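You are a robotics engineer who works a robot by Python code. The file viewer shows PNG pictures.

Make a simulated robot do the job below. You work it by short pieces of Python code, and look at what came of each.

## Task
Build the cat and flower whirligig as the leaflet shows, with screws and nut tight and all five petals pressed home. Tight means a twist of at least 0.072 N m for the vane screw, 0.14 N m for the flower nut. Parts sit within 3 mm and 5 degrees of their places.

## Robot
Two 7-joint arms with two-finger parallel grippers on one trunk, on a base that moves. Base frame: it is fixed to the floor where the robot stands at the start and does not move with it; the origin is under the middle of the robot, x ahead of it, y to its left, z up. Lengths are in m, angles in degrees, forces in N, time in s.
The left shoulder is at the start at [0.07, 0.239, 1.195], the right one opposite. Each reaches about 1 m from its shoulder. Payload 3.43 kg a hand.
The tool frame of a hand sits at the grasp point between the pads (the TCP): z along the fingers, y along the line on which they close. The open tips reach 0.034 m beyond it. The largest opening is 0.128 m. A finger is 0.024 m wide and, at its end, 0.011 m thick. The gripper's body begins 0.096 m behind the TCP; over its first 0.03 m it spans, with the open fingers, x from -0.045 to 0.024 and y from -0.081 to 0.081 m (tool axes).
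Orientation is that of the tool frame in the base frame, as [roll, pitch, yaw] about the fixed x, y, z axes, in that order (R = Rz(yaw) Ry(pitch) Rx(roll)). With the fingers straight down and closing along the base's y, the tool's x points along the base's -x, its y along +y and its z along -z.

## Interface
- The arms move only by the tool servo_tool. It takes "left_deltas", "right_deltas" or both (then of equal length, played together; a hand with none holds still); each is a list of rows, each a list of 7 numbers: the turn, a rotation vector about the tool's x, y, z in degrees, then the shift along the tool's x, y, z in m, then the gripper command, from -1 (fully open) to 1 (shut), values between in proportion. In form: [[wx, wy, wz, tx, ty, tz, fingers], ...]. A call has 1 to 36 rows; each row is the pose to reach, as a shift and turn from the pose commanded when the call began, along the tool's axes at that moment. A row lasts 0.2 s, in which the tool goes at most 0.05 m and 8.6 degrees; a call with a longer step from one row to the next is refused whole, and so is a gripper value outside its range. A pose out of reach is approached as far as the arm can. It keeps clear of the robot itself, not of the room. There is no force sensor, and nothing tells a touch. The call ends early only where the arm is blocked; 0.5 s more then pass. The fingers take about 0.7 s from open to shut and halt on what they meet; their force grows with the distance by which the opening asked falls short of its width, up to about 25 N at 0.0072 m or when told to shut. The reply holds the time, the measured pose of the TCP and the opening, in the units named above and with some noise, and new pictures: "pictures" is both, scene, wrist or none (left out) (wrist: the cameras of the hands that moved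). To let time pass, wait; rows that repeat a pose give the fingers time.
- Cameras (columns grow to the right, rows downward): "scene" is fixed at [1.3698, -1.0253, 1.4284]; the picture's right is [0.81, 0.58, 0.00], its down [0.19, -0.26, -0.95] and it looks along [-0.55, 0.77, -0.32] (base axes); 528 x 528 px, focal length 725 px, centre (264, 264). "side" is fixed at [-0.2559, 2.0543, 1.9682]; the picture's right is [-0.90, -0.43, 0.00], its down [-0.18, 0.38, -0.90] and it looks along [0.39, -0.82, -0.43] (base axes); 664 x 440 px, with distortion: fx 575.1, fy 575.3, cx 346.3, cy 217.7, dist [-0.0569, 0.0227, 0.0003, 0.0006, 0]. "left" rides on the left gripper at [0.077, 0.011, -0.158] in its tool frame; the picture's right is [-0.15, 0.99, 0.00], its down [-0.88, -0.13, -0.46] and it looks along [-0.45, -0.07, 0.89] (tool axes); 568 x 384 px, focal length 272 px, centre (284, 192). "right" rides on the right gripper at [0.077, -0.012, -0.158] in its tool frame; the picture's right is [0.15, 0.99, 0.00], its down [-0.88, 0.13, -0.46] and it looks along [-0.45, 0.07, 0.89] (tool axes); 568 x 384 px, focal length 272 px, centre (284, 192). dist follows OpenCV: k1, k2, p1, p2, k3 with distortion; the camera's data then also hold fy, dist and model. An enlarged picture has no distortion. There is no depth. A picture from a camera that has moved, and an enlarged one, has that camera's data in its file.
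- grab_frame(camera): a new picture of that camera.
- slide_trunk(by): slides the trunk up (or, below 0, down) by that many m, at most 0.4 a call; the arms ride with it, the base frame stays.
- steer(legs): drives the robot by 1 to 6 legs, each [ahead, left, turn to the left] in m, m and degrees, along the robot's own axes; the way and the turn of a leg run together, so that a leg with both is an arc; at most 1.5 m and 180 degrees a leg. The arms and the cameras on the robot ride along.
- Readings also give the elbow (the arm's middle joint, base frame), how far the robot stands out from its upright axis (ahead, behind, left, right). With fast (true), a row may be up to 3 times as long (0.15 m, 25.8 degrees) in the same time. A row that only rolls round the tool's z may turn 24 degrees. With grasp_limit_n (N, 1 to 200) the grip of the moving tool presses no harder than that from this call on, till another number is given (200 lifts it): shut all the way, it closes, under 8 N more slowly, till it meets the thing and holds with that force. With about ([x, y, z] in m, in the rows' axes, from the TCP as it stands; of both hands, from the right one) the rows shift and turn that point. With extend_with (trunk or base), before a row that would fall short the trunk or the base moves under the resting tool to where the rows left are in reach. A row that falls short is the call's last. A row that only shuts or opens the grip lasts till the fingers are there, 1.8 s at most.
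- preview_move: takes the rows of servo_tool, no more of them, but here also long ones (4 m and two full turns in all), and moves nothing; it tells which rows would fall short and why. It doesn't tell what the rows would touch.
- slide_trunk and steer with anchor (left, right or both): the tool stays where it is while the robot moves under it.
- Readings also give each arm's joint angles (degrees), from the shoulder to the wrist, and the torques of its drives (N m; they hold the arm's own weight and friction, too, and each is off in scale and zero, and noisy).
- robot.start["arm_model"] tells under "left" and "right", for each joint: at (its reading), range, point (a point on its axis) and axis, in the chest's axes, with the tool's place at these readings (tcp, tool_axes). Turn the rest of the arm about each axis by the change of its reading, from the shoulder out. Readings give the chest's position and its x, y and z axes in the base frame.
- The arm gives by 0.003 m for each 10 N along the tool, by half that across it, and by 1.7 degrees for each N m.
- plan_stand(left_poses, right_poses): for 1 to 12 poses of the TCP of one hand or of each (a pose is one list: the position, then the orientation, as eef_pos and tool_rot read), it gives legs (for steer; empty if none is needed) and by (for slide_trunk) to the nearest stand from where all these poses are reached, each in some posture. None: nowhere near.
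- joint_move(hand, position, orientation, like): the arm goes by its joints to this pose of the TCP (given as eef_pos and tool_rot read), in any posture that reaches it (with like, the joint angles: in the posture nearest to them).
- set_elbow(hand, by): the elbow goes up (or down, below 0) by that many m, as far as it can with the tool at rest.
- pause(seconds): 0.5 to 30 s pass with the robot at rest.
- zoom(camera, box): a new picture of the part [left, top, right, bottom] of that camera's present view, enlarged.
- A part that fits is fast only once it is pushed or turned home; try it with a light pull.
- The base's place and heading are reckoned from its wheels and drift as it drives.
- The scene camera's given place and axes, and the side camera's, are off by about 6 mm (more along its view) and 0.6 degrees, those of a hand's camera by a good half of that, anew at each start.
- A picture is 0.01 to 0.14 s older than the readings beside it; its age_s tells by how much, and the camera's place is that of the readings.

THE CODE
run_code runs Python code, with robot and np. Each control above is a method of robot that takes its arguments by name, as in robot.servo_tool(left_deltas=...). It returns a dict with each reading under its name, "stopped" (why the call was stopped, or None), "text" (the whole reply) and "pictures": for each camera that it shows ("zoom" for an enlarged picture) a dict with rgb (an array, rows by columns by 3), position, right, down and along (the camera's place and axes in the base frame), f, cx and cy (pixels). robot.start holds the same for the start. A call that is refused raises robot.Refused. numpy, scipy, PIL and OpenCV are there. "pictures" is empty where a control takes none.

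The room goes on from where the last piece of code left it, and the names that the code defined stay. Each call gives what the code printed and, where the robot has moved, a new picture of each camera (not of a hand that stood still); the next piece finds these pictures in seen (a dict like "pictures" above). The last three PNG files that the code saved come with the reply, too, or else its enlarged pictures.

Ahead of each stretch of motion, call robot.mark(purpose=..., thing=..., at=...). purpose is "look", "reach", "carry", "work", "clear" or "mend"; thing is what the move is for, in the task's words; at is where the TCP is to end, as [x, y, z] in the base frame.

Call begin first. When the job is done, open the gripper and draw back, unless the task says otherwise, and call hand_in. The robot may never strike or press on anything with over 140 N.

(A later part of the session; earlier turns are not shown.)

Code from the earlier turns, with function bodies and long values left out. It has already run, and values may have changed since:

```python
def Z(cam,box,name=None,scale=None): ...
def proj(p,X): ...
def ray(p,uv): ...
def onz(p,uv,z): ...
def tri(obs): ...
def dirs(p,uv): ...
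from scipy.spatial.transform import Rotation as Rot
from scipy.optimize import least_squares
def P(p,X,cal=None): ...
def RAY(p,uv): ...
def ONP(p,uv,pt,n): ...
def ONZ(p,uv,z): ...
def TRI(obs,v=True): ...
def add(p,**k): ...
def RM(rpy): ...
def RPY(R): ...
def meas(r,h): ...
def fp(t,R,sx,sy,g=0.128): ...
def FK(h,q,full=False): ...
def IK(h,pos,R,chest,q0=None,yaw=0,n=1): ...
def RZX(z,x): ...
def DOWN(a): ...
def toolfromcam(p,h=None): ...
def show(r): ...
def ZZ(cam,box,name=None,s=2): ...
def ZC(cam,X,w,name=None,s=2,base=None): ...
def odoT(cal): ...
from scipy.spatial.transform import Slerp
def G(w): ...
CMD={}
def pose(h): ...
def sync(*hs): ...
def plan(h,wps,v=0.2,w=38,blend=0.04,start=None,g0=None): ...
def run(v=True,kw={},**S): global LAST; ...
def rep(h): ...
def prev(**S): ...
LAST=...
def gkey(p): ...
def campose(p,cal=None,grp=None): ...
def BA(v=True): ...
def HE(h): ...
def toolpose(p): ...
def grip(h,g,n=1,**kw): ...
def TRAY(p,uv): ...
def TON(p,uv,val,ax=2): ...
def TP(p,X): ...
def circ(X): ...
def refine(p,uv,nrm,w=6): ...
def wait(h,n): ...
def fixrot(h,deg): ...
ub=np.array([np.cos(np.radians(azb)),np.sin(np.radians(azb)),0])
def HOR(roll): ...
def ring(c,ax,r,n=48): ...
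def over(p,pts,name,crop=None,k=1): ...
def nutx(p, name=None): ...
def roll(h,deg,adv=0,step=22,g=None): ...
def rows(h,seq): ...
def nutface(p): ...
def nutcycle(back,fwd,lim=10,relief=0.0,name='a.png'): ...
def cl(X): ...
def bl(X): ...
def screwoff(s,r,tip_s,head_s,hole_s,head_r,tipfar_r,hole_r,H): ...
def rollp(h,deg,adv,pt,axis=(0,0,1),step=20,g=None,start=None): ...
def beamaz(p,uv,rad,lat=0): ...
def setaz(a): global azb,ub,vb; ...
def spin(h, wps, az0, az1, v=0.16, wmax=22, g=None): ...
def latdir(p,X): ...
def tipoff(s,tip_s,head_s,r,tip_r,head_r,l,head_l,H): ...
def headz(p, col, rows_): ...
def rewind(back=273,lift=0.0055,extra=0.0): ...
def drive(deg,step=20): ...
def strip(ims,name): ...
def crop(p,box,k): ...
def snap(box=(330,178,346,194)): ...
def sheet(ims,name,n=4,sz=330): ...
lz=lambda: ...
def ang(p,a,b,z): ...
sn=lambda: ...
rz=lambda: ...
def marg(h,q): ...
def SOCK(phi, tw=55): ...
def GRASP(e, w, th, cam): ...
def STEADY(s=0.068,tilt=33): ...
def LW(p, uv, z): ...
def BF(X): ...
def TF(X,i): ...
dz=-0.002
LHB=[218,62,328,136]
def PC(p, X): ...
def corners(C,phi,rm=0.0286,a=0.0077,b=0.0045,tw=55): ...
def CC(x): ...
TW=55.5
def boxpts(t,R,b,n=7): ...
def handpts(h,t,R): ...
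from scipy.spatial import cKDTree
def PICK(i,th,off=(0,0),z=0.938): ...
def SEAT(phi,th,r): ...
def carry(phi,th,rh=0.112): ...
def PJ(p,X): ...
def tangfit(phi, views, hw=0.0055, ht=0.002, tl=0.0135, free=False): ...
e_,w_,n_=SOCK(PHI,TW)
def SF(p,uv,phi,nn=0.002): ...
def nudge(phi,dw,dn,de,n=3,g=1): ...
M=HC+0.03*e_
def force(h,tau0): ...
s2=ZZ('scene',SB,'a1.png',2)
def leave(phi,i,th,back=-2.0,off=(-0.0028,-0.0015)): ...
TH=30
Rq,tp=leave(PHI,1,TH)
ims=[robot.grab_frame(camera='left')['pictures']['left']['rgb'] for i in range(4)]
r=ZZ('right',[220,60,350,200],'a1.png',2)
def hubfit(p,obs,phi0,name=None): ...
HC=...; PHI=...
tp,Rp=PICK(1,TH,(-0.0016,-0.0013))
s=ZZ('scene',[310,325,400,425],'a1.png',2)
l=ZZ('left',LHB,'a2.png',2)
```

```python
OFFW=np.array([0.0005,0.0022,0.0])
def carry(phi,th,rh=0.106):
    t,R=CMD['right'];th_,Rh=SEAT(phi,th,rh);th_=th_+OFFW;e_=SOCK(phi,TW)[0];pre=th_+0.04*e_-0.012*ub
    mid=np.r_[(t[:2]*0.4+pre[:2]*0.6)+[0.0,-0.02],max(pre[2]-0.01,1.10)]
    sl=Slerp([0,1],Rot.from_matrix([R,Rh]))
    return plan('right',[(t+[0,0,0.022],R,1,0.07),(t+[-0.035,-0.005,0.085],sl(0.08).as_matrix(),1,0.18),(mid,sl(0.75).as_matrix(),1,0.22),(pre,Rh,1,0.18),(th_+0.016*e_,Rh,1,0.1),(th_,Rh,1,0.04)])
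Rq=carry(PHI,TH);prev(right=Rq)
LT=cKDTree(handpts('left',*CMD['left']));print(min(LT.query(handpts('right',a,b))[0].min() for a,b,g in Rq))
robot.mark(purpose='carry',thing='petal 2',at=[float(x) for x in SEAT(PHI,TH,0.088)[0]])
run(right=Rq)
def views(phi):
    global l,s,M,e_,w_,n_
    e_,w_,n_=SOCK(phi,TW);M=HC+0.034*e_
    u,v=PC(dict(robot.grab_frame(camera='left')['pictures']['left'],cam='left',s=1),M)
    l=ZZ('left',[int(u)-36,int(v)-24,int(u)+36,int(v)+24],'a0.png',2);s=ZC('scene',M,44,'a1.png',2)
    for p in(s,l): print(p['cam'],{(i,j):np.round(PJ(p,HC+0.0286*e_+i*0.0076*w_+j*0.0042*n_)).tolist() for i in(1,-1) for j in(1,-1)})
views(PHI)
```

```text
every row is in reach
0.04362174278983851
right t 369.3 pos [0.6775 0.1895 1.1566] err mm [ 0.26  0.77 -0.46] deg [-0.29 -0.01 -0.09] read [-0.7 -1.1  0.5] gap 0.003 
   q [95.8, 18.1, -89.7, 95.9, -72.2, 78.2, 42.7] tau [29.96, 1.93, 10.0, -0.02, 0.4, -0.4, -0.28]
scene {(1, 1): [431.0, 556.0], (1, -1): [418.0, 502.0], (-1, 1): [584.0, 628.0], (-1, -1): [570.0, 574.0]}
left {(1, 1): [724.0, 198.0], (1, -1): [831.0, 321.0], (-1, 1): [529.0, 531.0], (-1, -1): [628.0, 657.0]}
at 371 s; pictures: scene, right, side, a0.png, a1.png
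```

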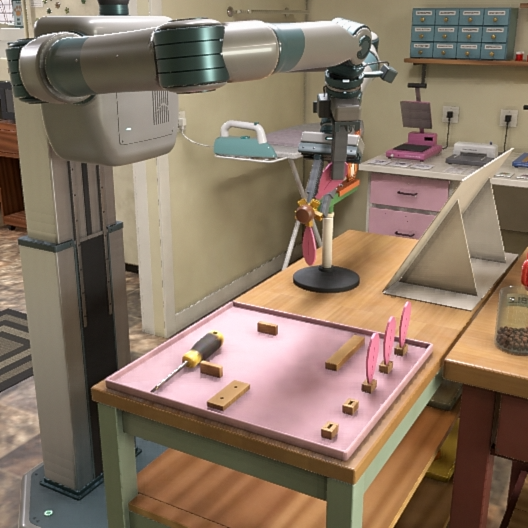

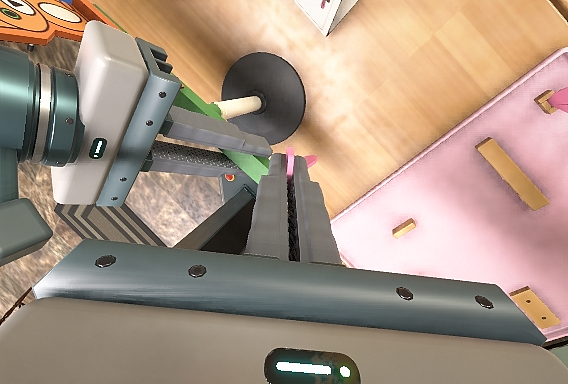

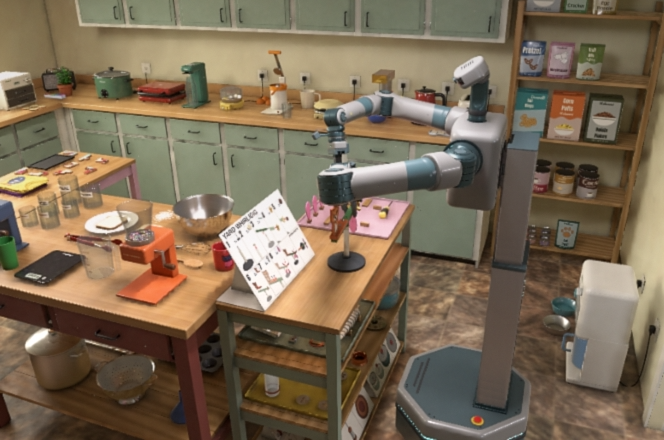

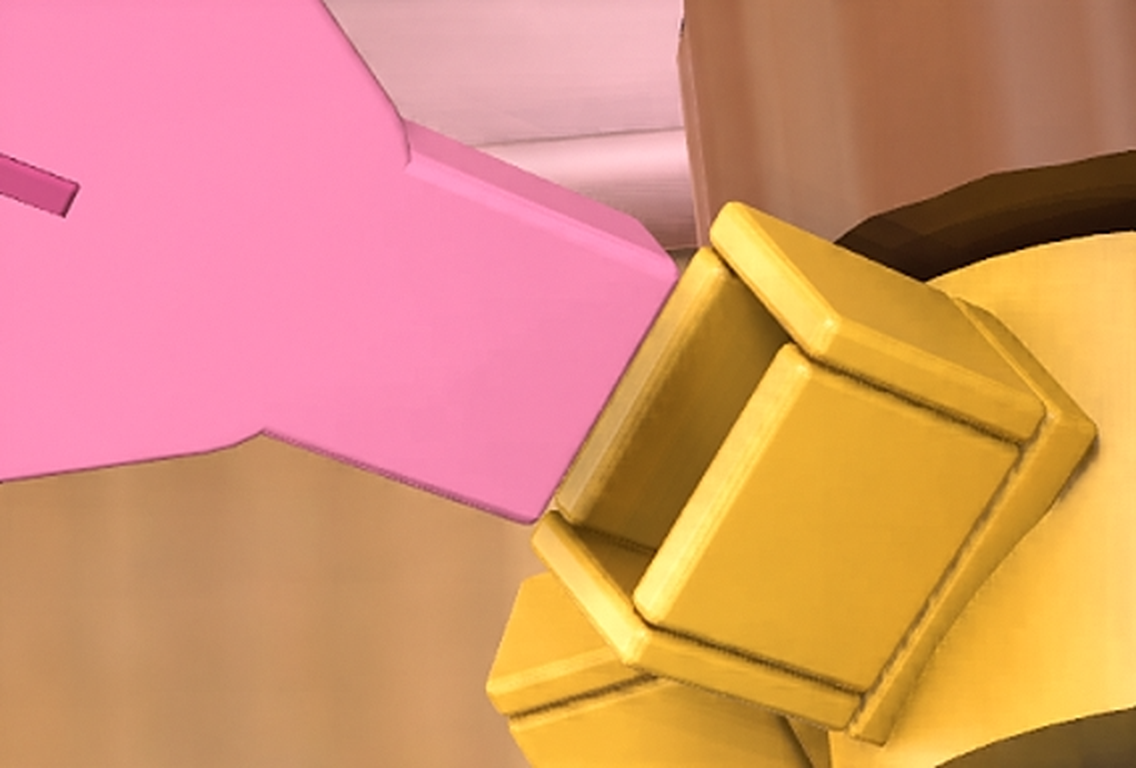

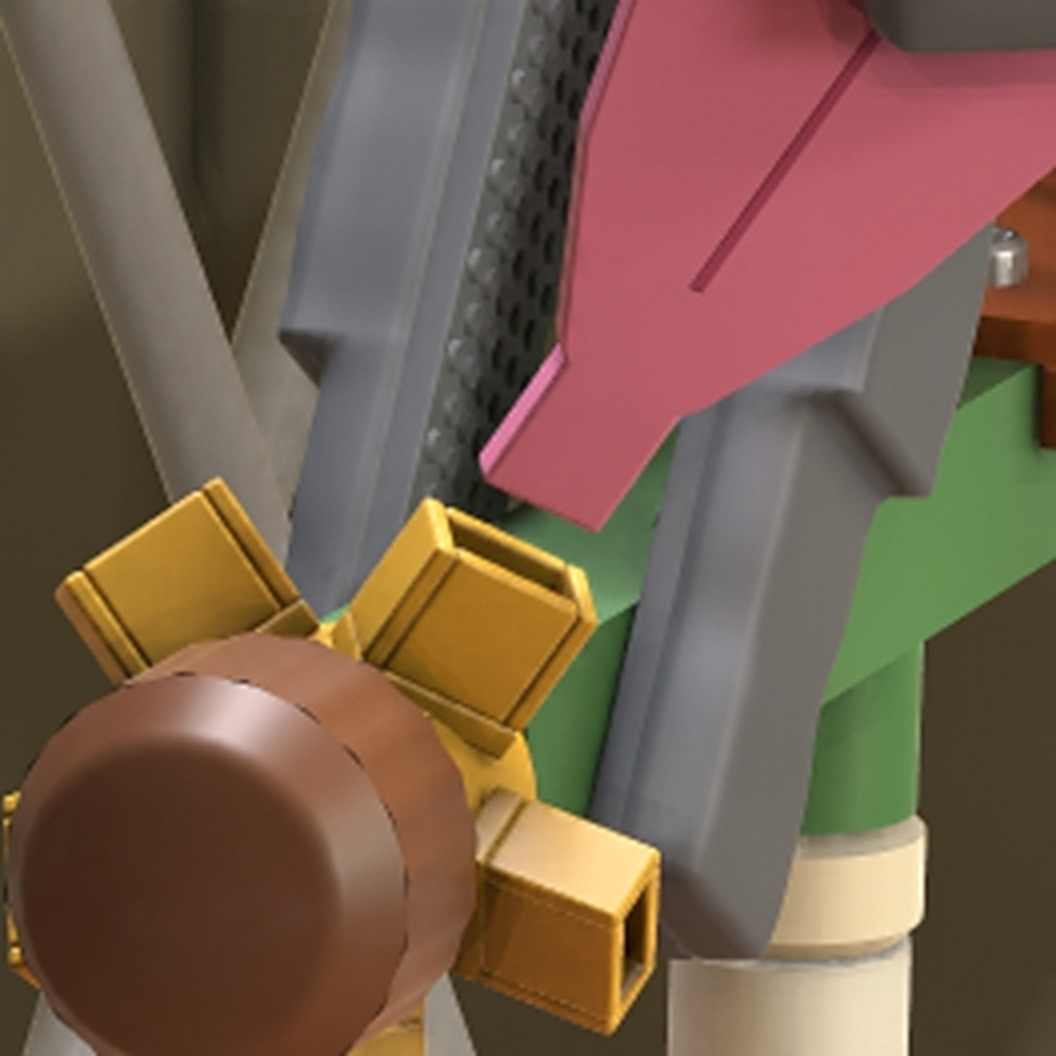

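```python
SKs={(1,1):(444,548),(1,-1):(428,495),(-1,1):(599,621),(-1,-1):(583,568)};SKl={(1,1):(730,197),(1,-1):(833,320),(-1,1):(528,538),(-1,-1):(630,663)}
x=tangfit(PHI,[(s,SKs,{(1,1,0):(487,478),(-1,1,0):(598,532),(1,-1,0):(479,454),(1,1,1):(567,363),(-1,1,1):(680,417)}),
 (l,SKl,{(1,-1,0):(681,272),(-1,-1,0):(534,526),(1,1,0):(633,213),(1,-1,1):(411,166),(-1,-1,1):(264,431)})],tl=0.013)
a=SF(s,(876,38),PHI);b=SF(s,(696,290),PHI);c=(SF(s,(487,478),PHI)+SF(s,(598,532),PHI))/2;print(a,b,c,np.degrees(np.arctan2(*(a-c))))
```

```text
scene socket off [12.9 -7.3] res [[0.0, -1.0], [-3.0, -0.0], [2.0, 0.0], [0.0, 1.0]]
left socket off [2.3 2.7] res [[4.0, -4.0], [-1.0, -4.0], [-3.0, 4.0], [-0.0, 3.0]]
w,n,e mm, lean deg [ 1.19 -0.86  5.83 -0.2 ] res [-1.0, 3.0, -2.0, 1.0, 1.0, 1.0, 4.0, -1.0, 2.0, -2.0, 5.0, 3.0, 5.0, 2.0, 3.0, 2.0, -4.0, -7.0, -5.0, -0.0]
[ 1.0947 86.5431] [ 1.0601 59.5505] [ 1.0171 36.1222] 0.08820309843335432
at 371 s; pictures: none, as the robot has not moved
```

```python
run(right=nudge(PHI,-1.0,0.7,-4.3,n=3))
views(PHI)
```

```text
right t 371.4 pos [0.6763 0.1872 1.1527] err mm [ 0.4  -1.3  -0.12] deg [-0.33 -0.04  0.05] read [-1.5  1.3 -0.5] gap 0.003 
   q [95.5, 18.3, -89.8, 96.3, -72.5, 77.9, 42.8] tau [29.59, 2.4, 10.01, 0.97, 0.25, -0.39, -0.1]
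scene {(1, 1): [431.0, 556.0], (1, -1): [418.0, 502.0], (-1, 1): [584.0, 628.0], (-1, -1): [570.0, 574.0]}
left {(1, 1): [724.0, 198.0], (1, -1): [831.0, 321.0], (-1, 1): [529.0, 531.0], (-1, -1): [628.0, 657.0]}
at 373 s; pictures: scene, right, side, a0.png, a1.png
```

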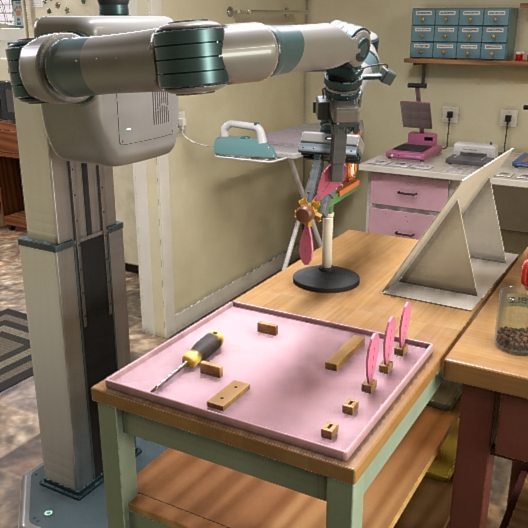

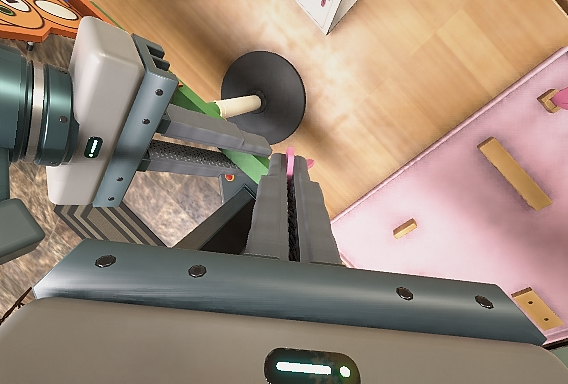

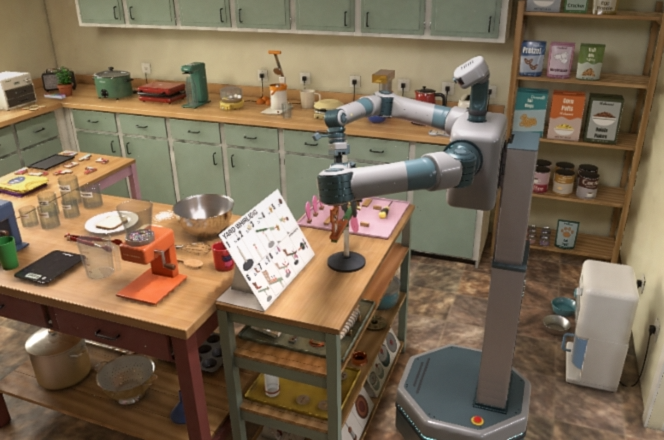

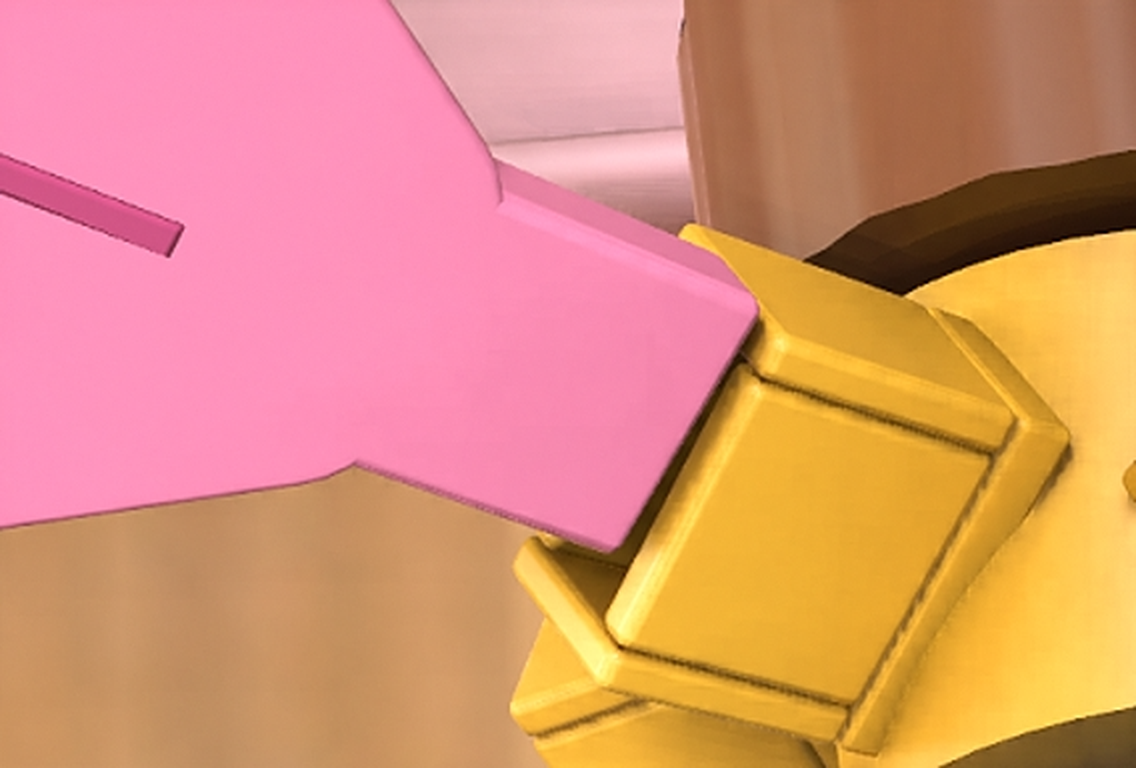

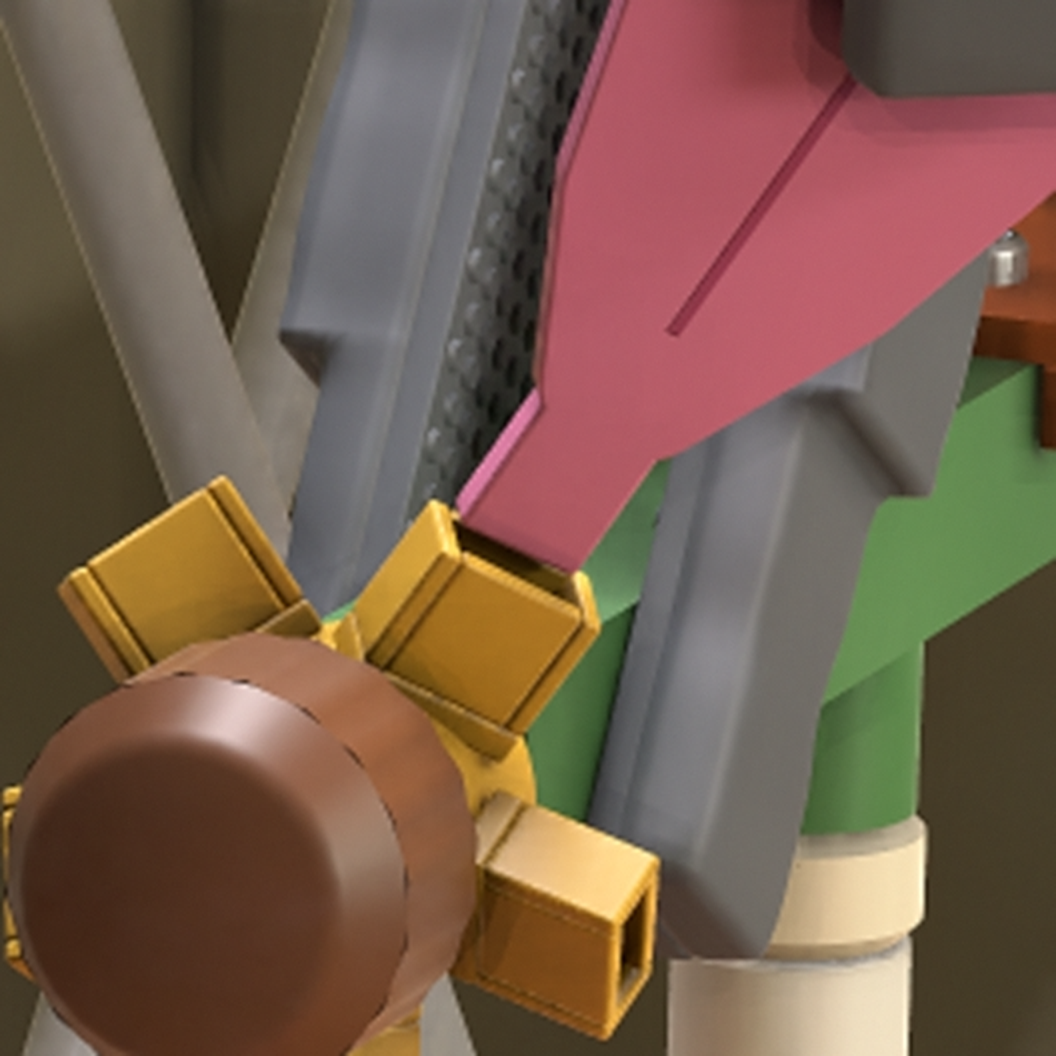

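```python
import time
ims=[]
for i in range(9):
    p=robot.zoom(camera='left',box=[205,72,285,126]);ims.append(p['pictures']['zoom']['rgb']);print(p.get('text','')[:80].replace('\n',' '))
sheet(ims,'a0.png',n=3,sz=440)
```

```text
7.10 times; it has an f, cx and cy of its own
7.10 times; it has an f, cx and cy of its own
7.10 times; it has an f, cx and cy of its own
7.10 times; it has an f, cx and cy of its own
7.10 times; it has an f, cx and cy of its own
7.10 times; it has an f, cx and cy of its own
7.10 times; it has an f, cx and cy of its own
7.10 times; it has an f, cx and cy of its own
7.10 times; it has an f, cx and cy of its own
at 374 s; pictures: a0.png
```

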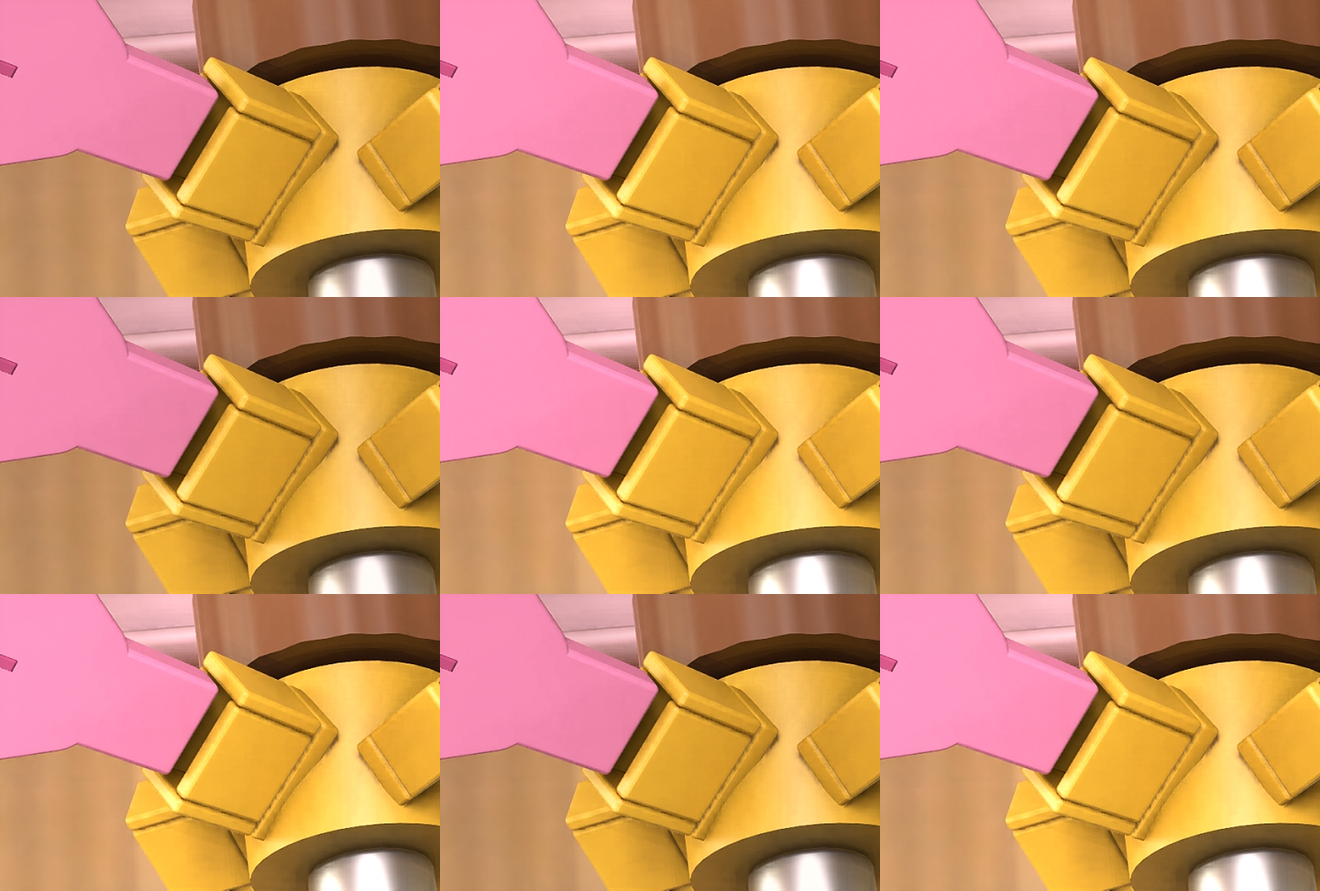

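```python
views(PHI)
```

```text
scene {(1, 1): [431.0, 556.0], (1, -1): [418.0, 502.0], (-1, 1): [584.0, 628.0], (-1, -1): [570.0, 574.0]}
left {(1, 1): [724.0, 198.0], (1, -1): [831.0, 321.0], (-1, 1): [529.0, 531.0], (-1, -1): [628.0, 657.0]}
at 374 s; pictures: a0.png, a1.png
```

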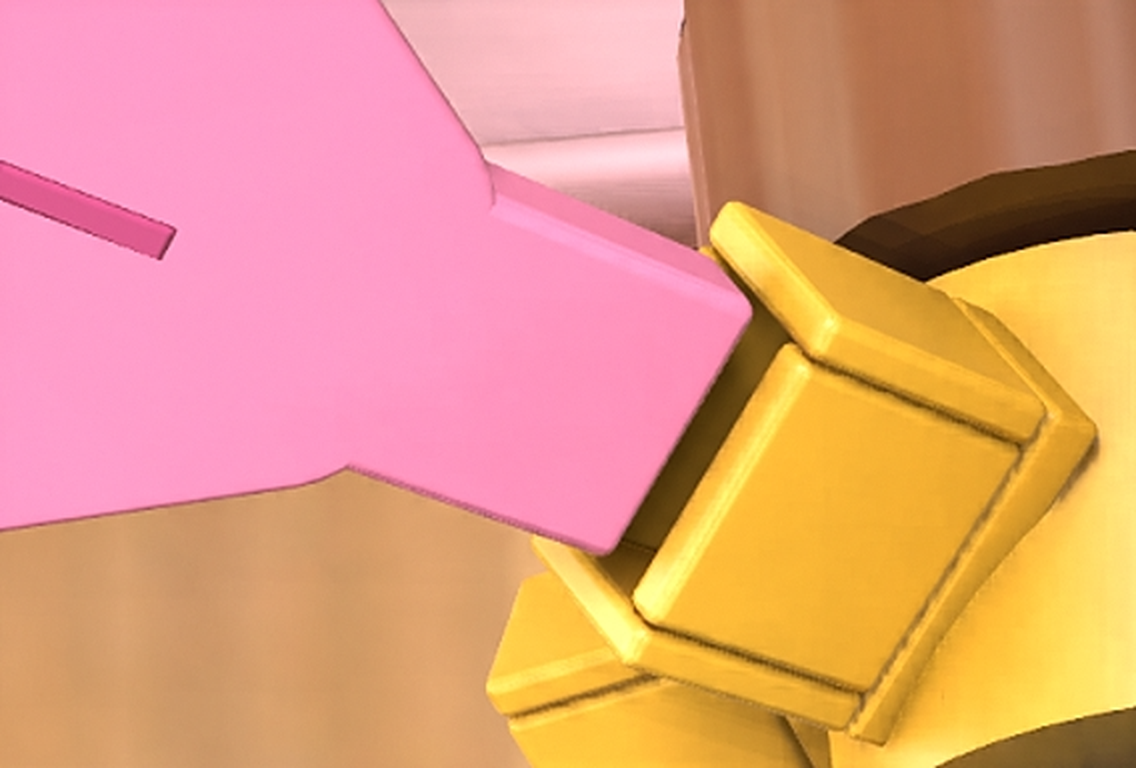

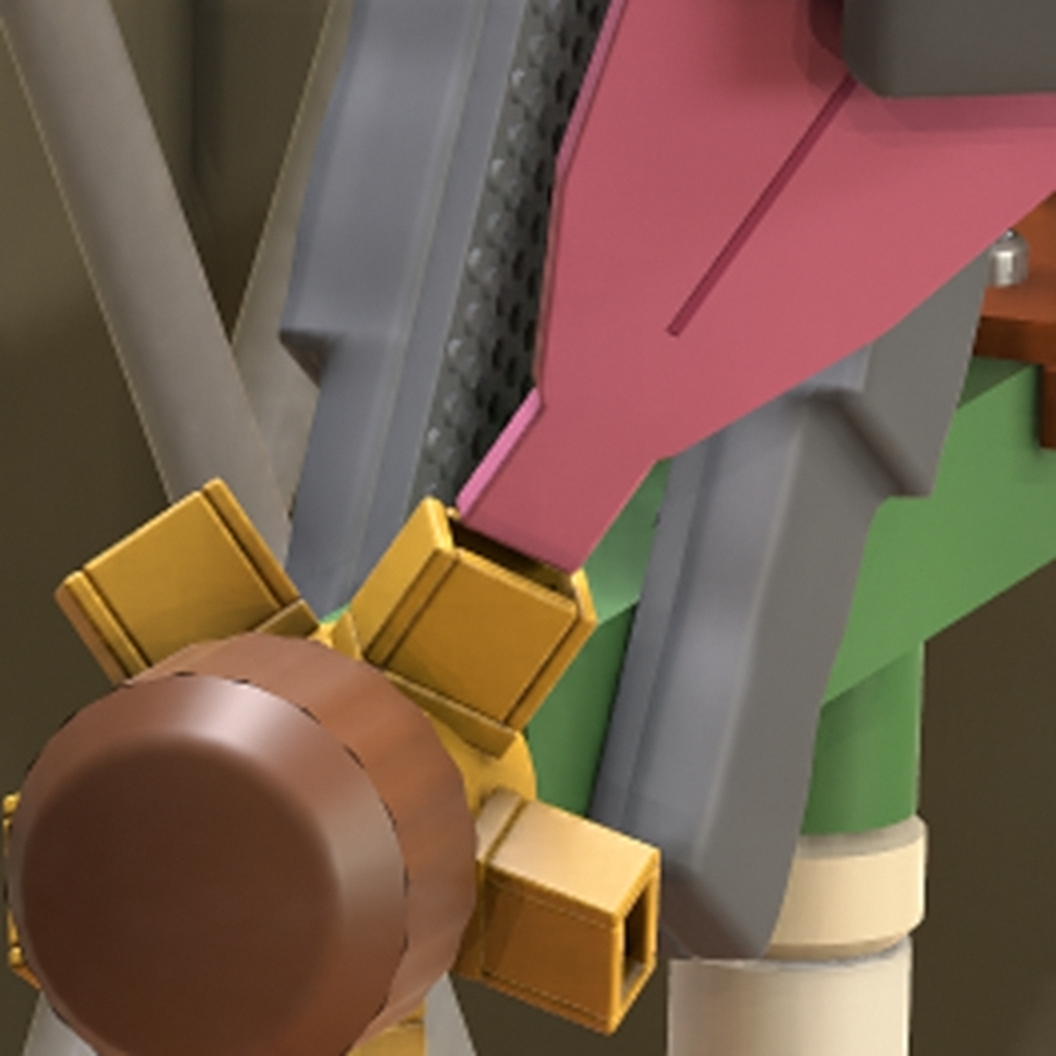

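```python
x=tangfit(PHI,[(s,SKs,{(1,1,0):(463,524),(-1,1,0):(574,576),(1,-1,0):(455,500),(1,1,1):(543,408),(-1,1,1):(656,462)}),
 (l,SKl,{(1,-1,0):(755,311),(-1,-1,0):(609,559),(1,1,0):(708,252),(1,-1,1):(495,205),(-1,-1,1):(348,466)})],tl=0.013)
```

```text
scene socket off [12.9 -7.3] res [[0.0, -1.0], [-3.0, -0.0], [2.0, 0.0], [0.0, 1.0]]
left socket off [2.3 2.7] res [[4.0, -4.0], [-1.0, -4.0], [-3.0, 4.0], [-0.0, 3.0]]
w,n,e mm, lean deg [ 0.77 -0.28  1.49  0.04] res [0.0, 2.0, -1.0, 2.0, 2.0, 0.0, 5.0, -1.0, 2.0, -2.0, 5.0, 2.0, 4.0, 0.0, 2.0, 2.0, -3.0, -4.0, -3.0, -1.0]
at 374 s; pictures: none, as the robot has not moved
```

```python
tau0=np.array(LAST['right_joint torques'])
robot.mark(purpose='work',thing='petal 2',at=[float(x) for x in CMD['right'][0]-0.014*e_])
t,R=CMD['right'];d=(-1.0*w_+0.45*n_)/1000
run(right=[(t+d,R,1),(t+d-0.0004*e_,R,1),(t+d-0.003*e_,R,1)])
views(PHI)
```

```text
right t 374.9 pos [0.6757 0.1872 1.1499] err mm [ 0.61 -1.3   0.17] deg [-0.22  0.05 -0.06] read [-1.5 -0.5 -0.8] gap 0.003 
   q [95.2, 18.3, -90.0, 96.5, -72.8, 77.6, 43.0] tau [29.61, 1.67, 9.99, 1.46, 0.3, -0.33, -0.17]
scene {(1, 1): [431.0, 556.0], (1, -1): [418.0, 502.0], (-1, 1): [584.0, 628.0], (-1, -1): [570.0, 574.0]}
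left {(1, 1): [724.0, 198.0], (1, -1): [831.0, 321.0], (-1, 1): [529.0, 531.0], (-1, -1): [628.0, 657.0]}
at 375 s; pictures: scene, right, side, a0.png, a1.png
```

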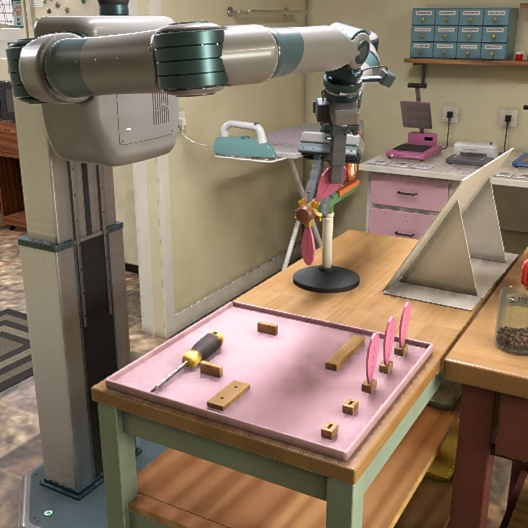

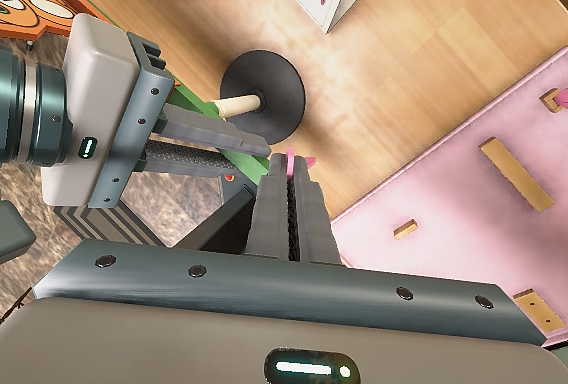

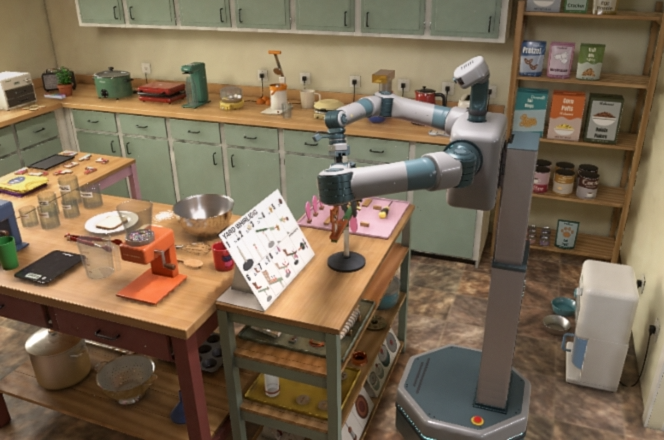

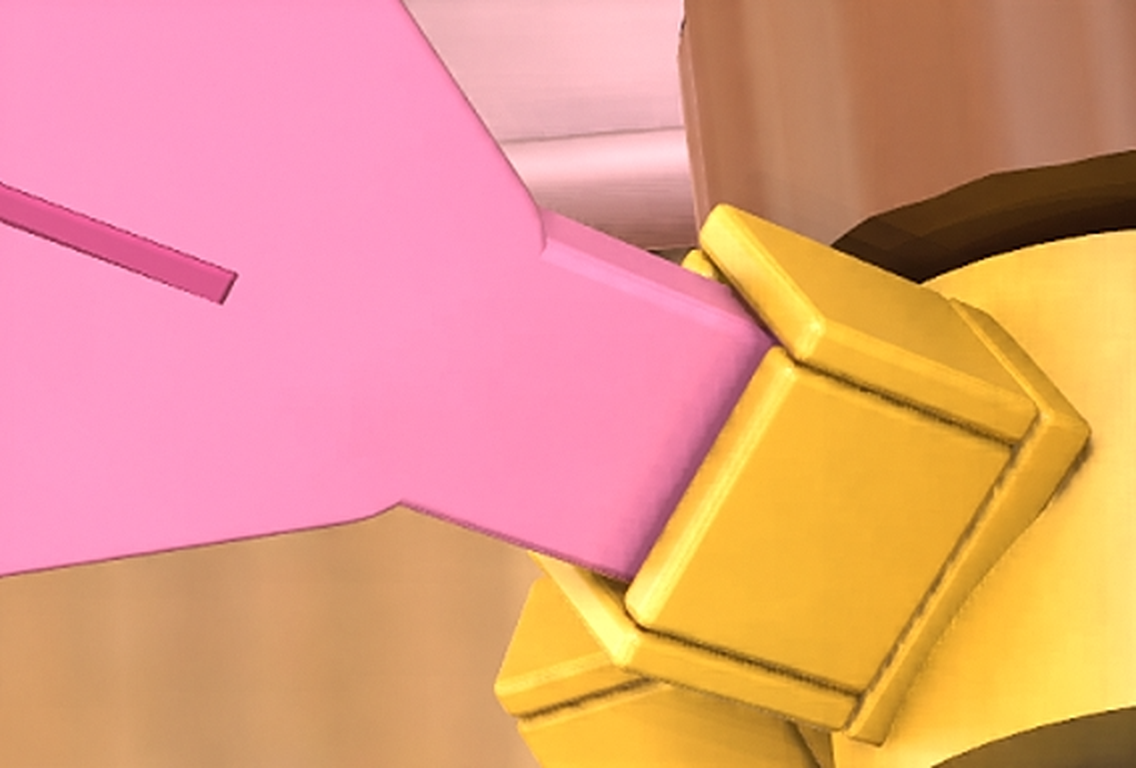

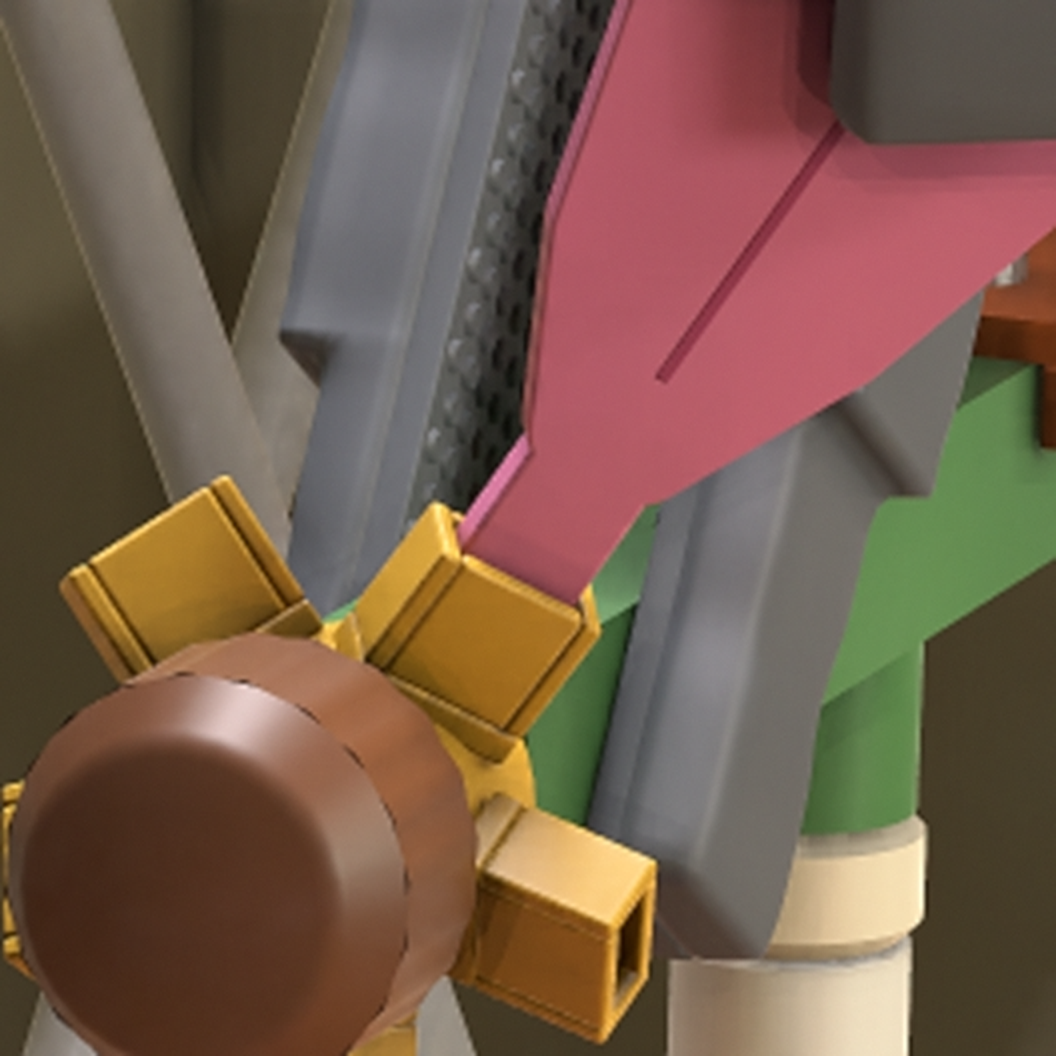

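```python
def depth(p,vein,c1,c2,phi):
    # vein's inner end over the socket's front rim, mm (13.3 when home, as measured on petal 1)
    return SF(p,vein,phi)[1]-(SF(p,c1,phi,0.0042)[1]+SF(p,c2,phi,0.0042)[1])/2
t,R=CMD['right']
run(right=[(t-d/1000*e_,R,1) for d in(3,6,9,11.5,13.5,15)]);print(force('right',tau0))
views(PHI)
```

```text
right t 376.6 pos [0.6685 0.1862 1.1399] err mm [ 1.64 -0.83  2.72] deg [-0.21 -0.04 -0.06] read [-0.8 -0.1 -0.2] gap 0.003 
   q [94.5, 18.7, -90.4, 98.1, -73.7, 76.7, 44.0] tau [26.28, -0.1, 6.55, 1.87, 0.52, 0.0, -0.24]
[-2.8  0.7 -7.7]
scene {(1, 1): [431.0, 556.0], (1, -1): [418.0, 502.0], (-1, 1): [584.0, 628.0], (-1, -1): [570.0, 574.0]}
left {(1, 1): [724.0, 198.0], (1, -1): [831.0, 321.0], (-1, 1): [529.0, 531.0], (-1, -1): [628.0, 657.0]}
at 377 s; pictures: scene, right, side, a0.png, a1.png
```

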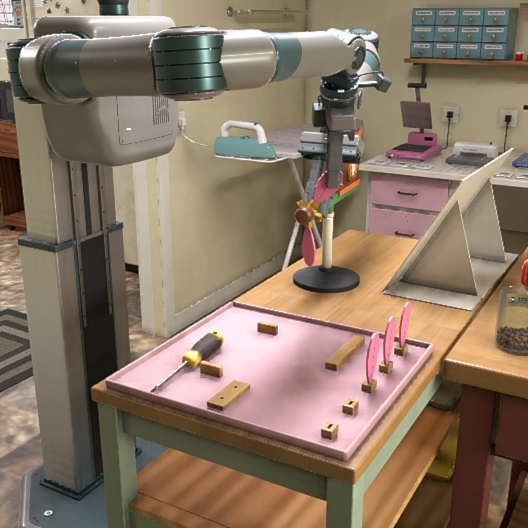

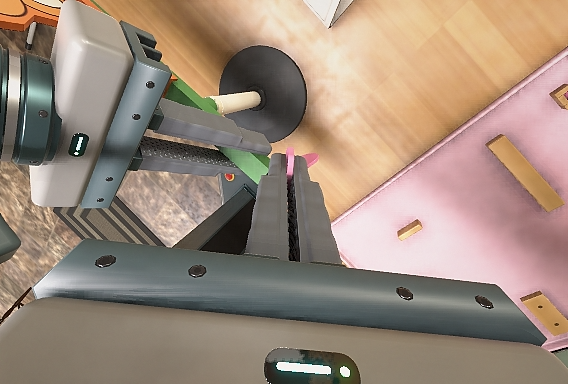

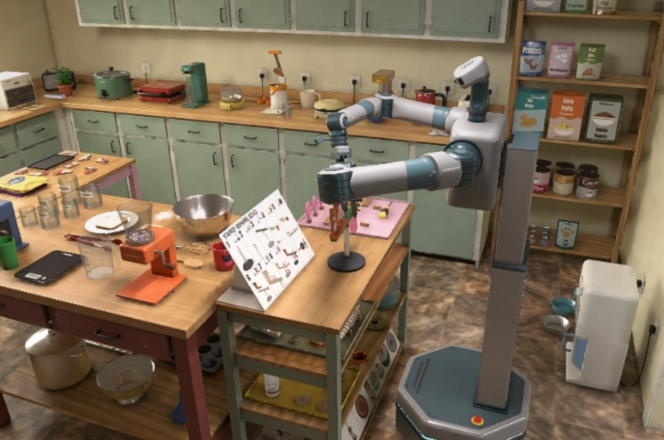

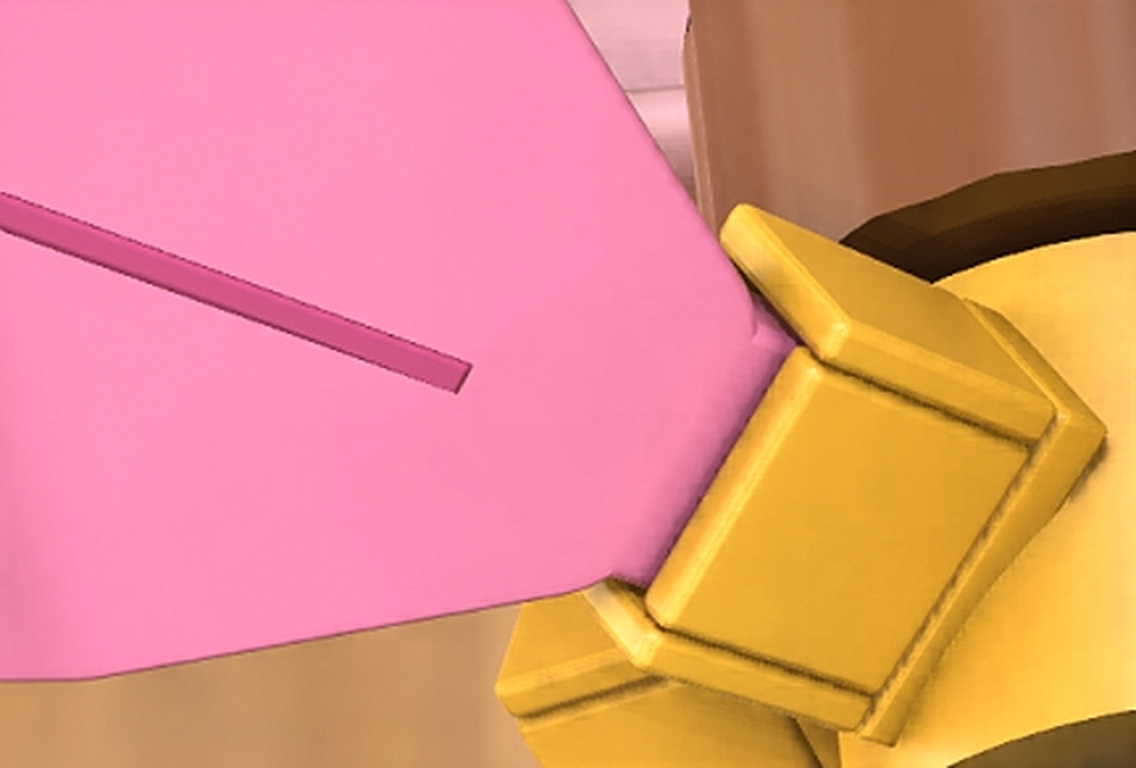

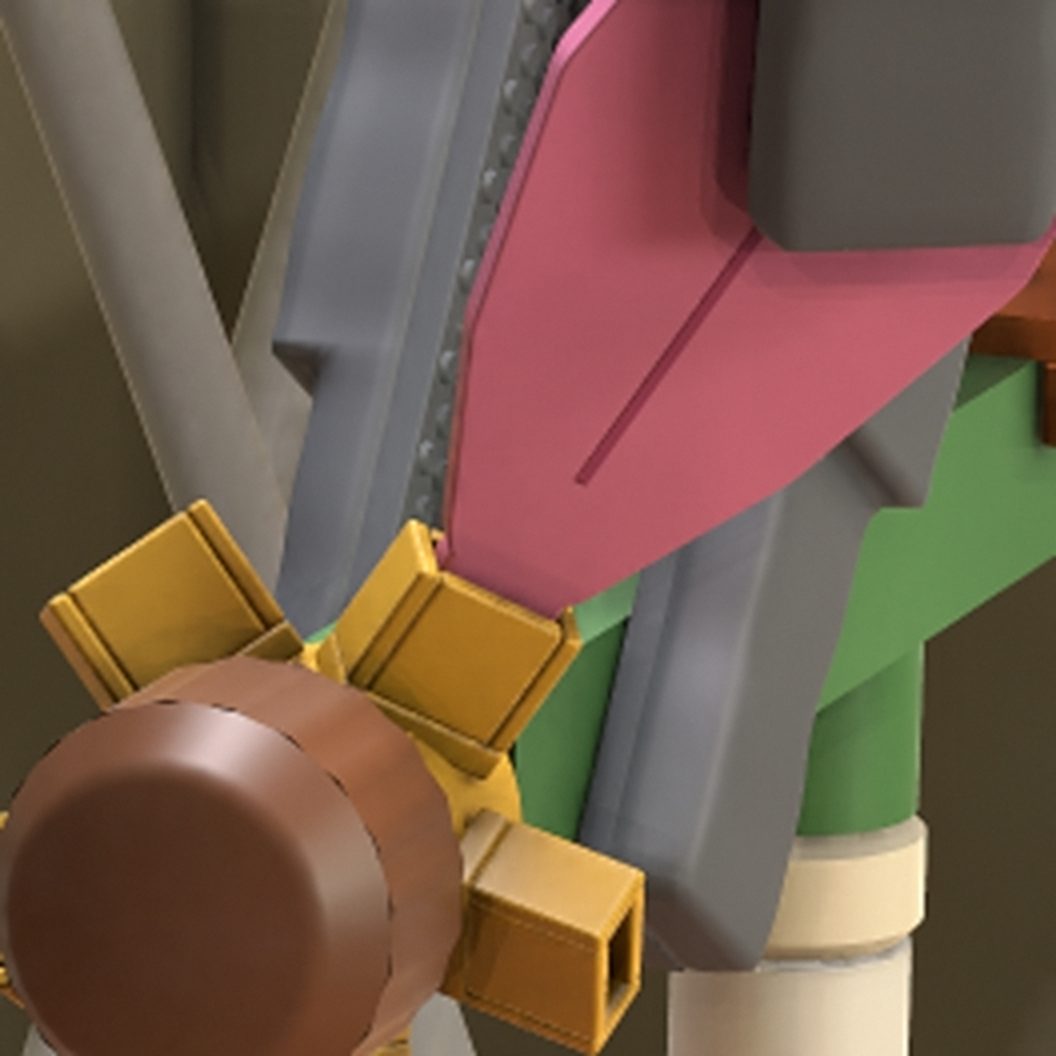

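```python
print('petal1',depth(s2,(519,426),(461,586),(645,553),-10.6),'petal2',depth(s,(580,484),(428,570),(582,643),PHI))
run(right=nudge(PHI,0,0,7.0,n=3));print(force('right',tau0))
views(PHI)
```

```text
petal1 12.05638557358801 petal2 11.973722501344845
right t 377.5 pos [0.6705 0.1875 1.1423] err mm [-0.22 -0.2  -0.79] deg [-0.26  0.11 -0.17] read [-0.6 -0.3 -0.5] gap 0.003 
   q [94.6, 18.6, -90.3, 97.6, -73.4, 77.1, 43.7] tau [31.45, 2.05, 10.61, -0.05, -0.05, -0.35, -0.15]
[ 1.6 -0.6  2.1]
scene {(1, 1): [431.0, 556.0], (1, -1): [418.0, 502.0], (-1, 1): [584.0, 628.0], (-1, -1): [570.0, 574.0]}
left {(1, 1): [724.0, 198.0], (1, -1): [831.0, 321.0], (-1, 1): [529.0, 531.0], (-1, -1): [628.0, 657.0]}
at 378 s; pictures: scene, side, a0.png, a1.png
```

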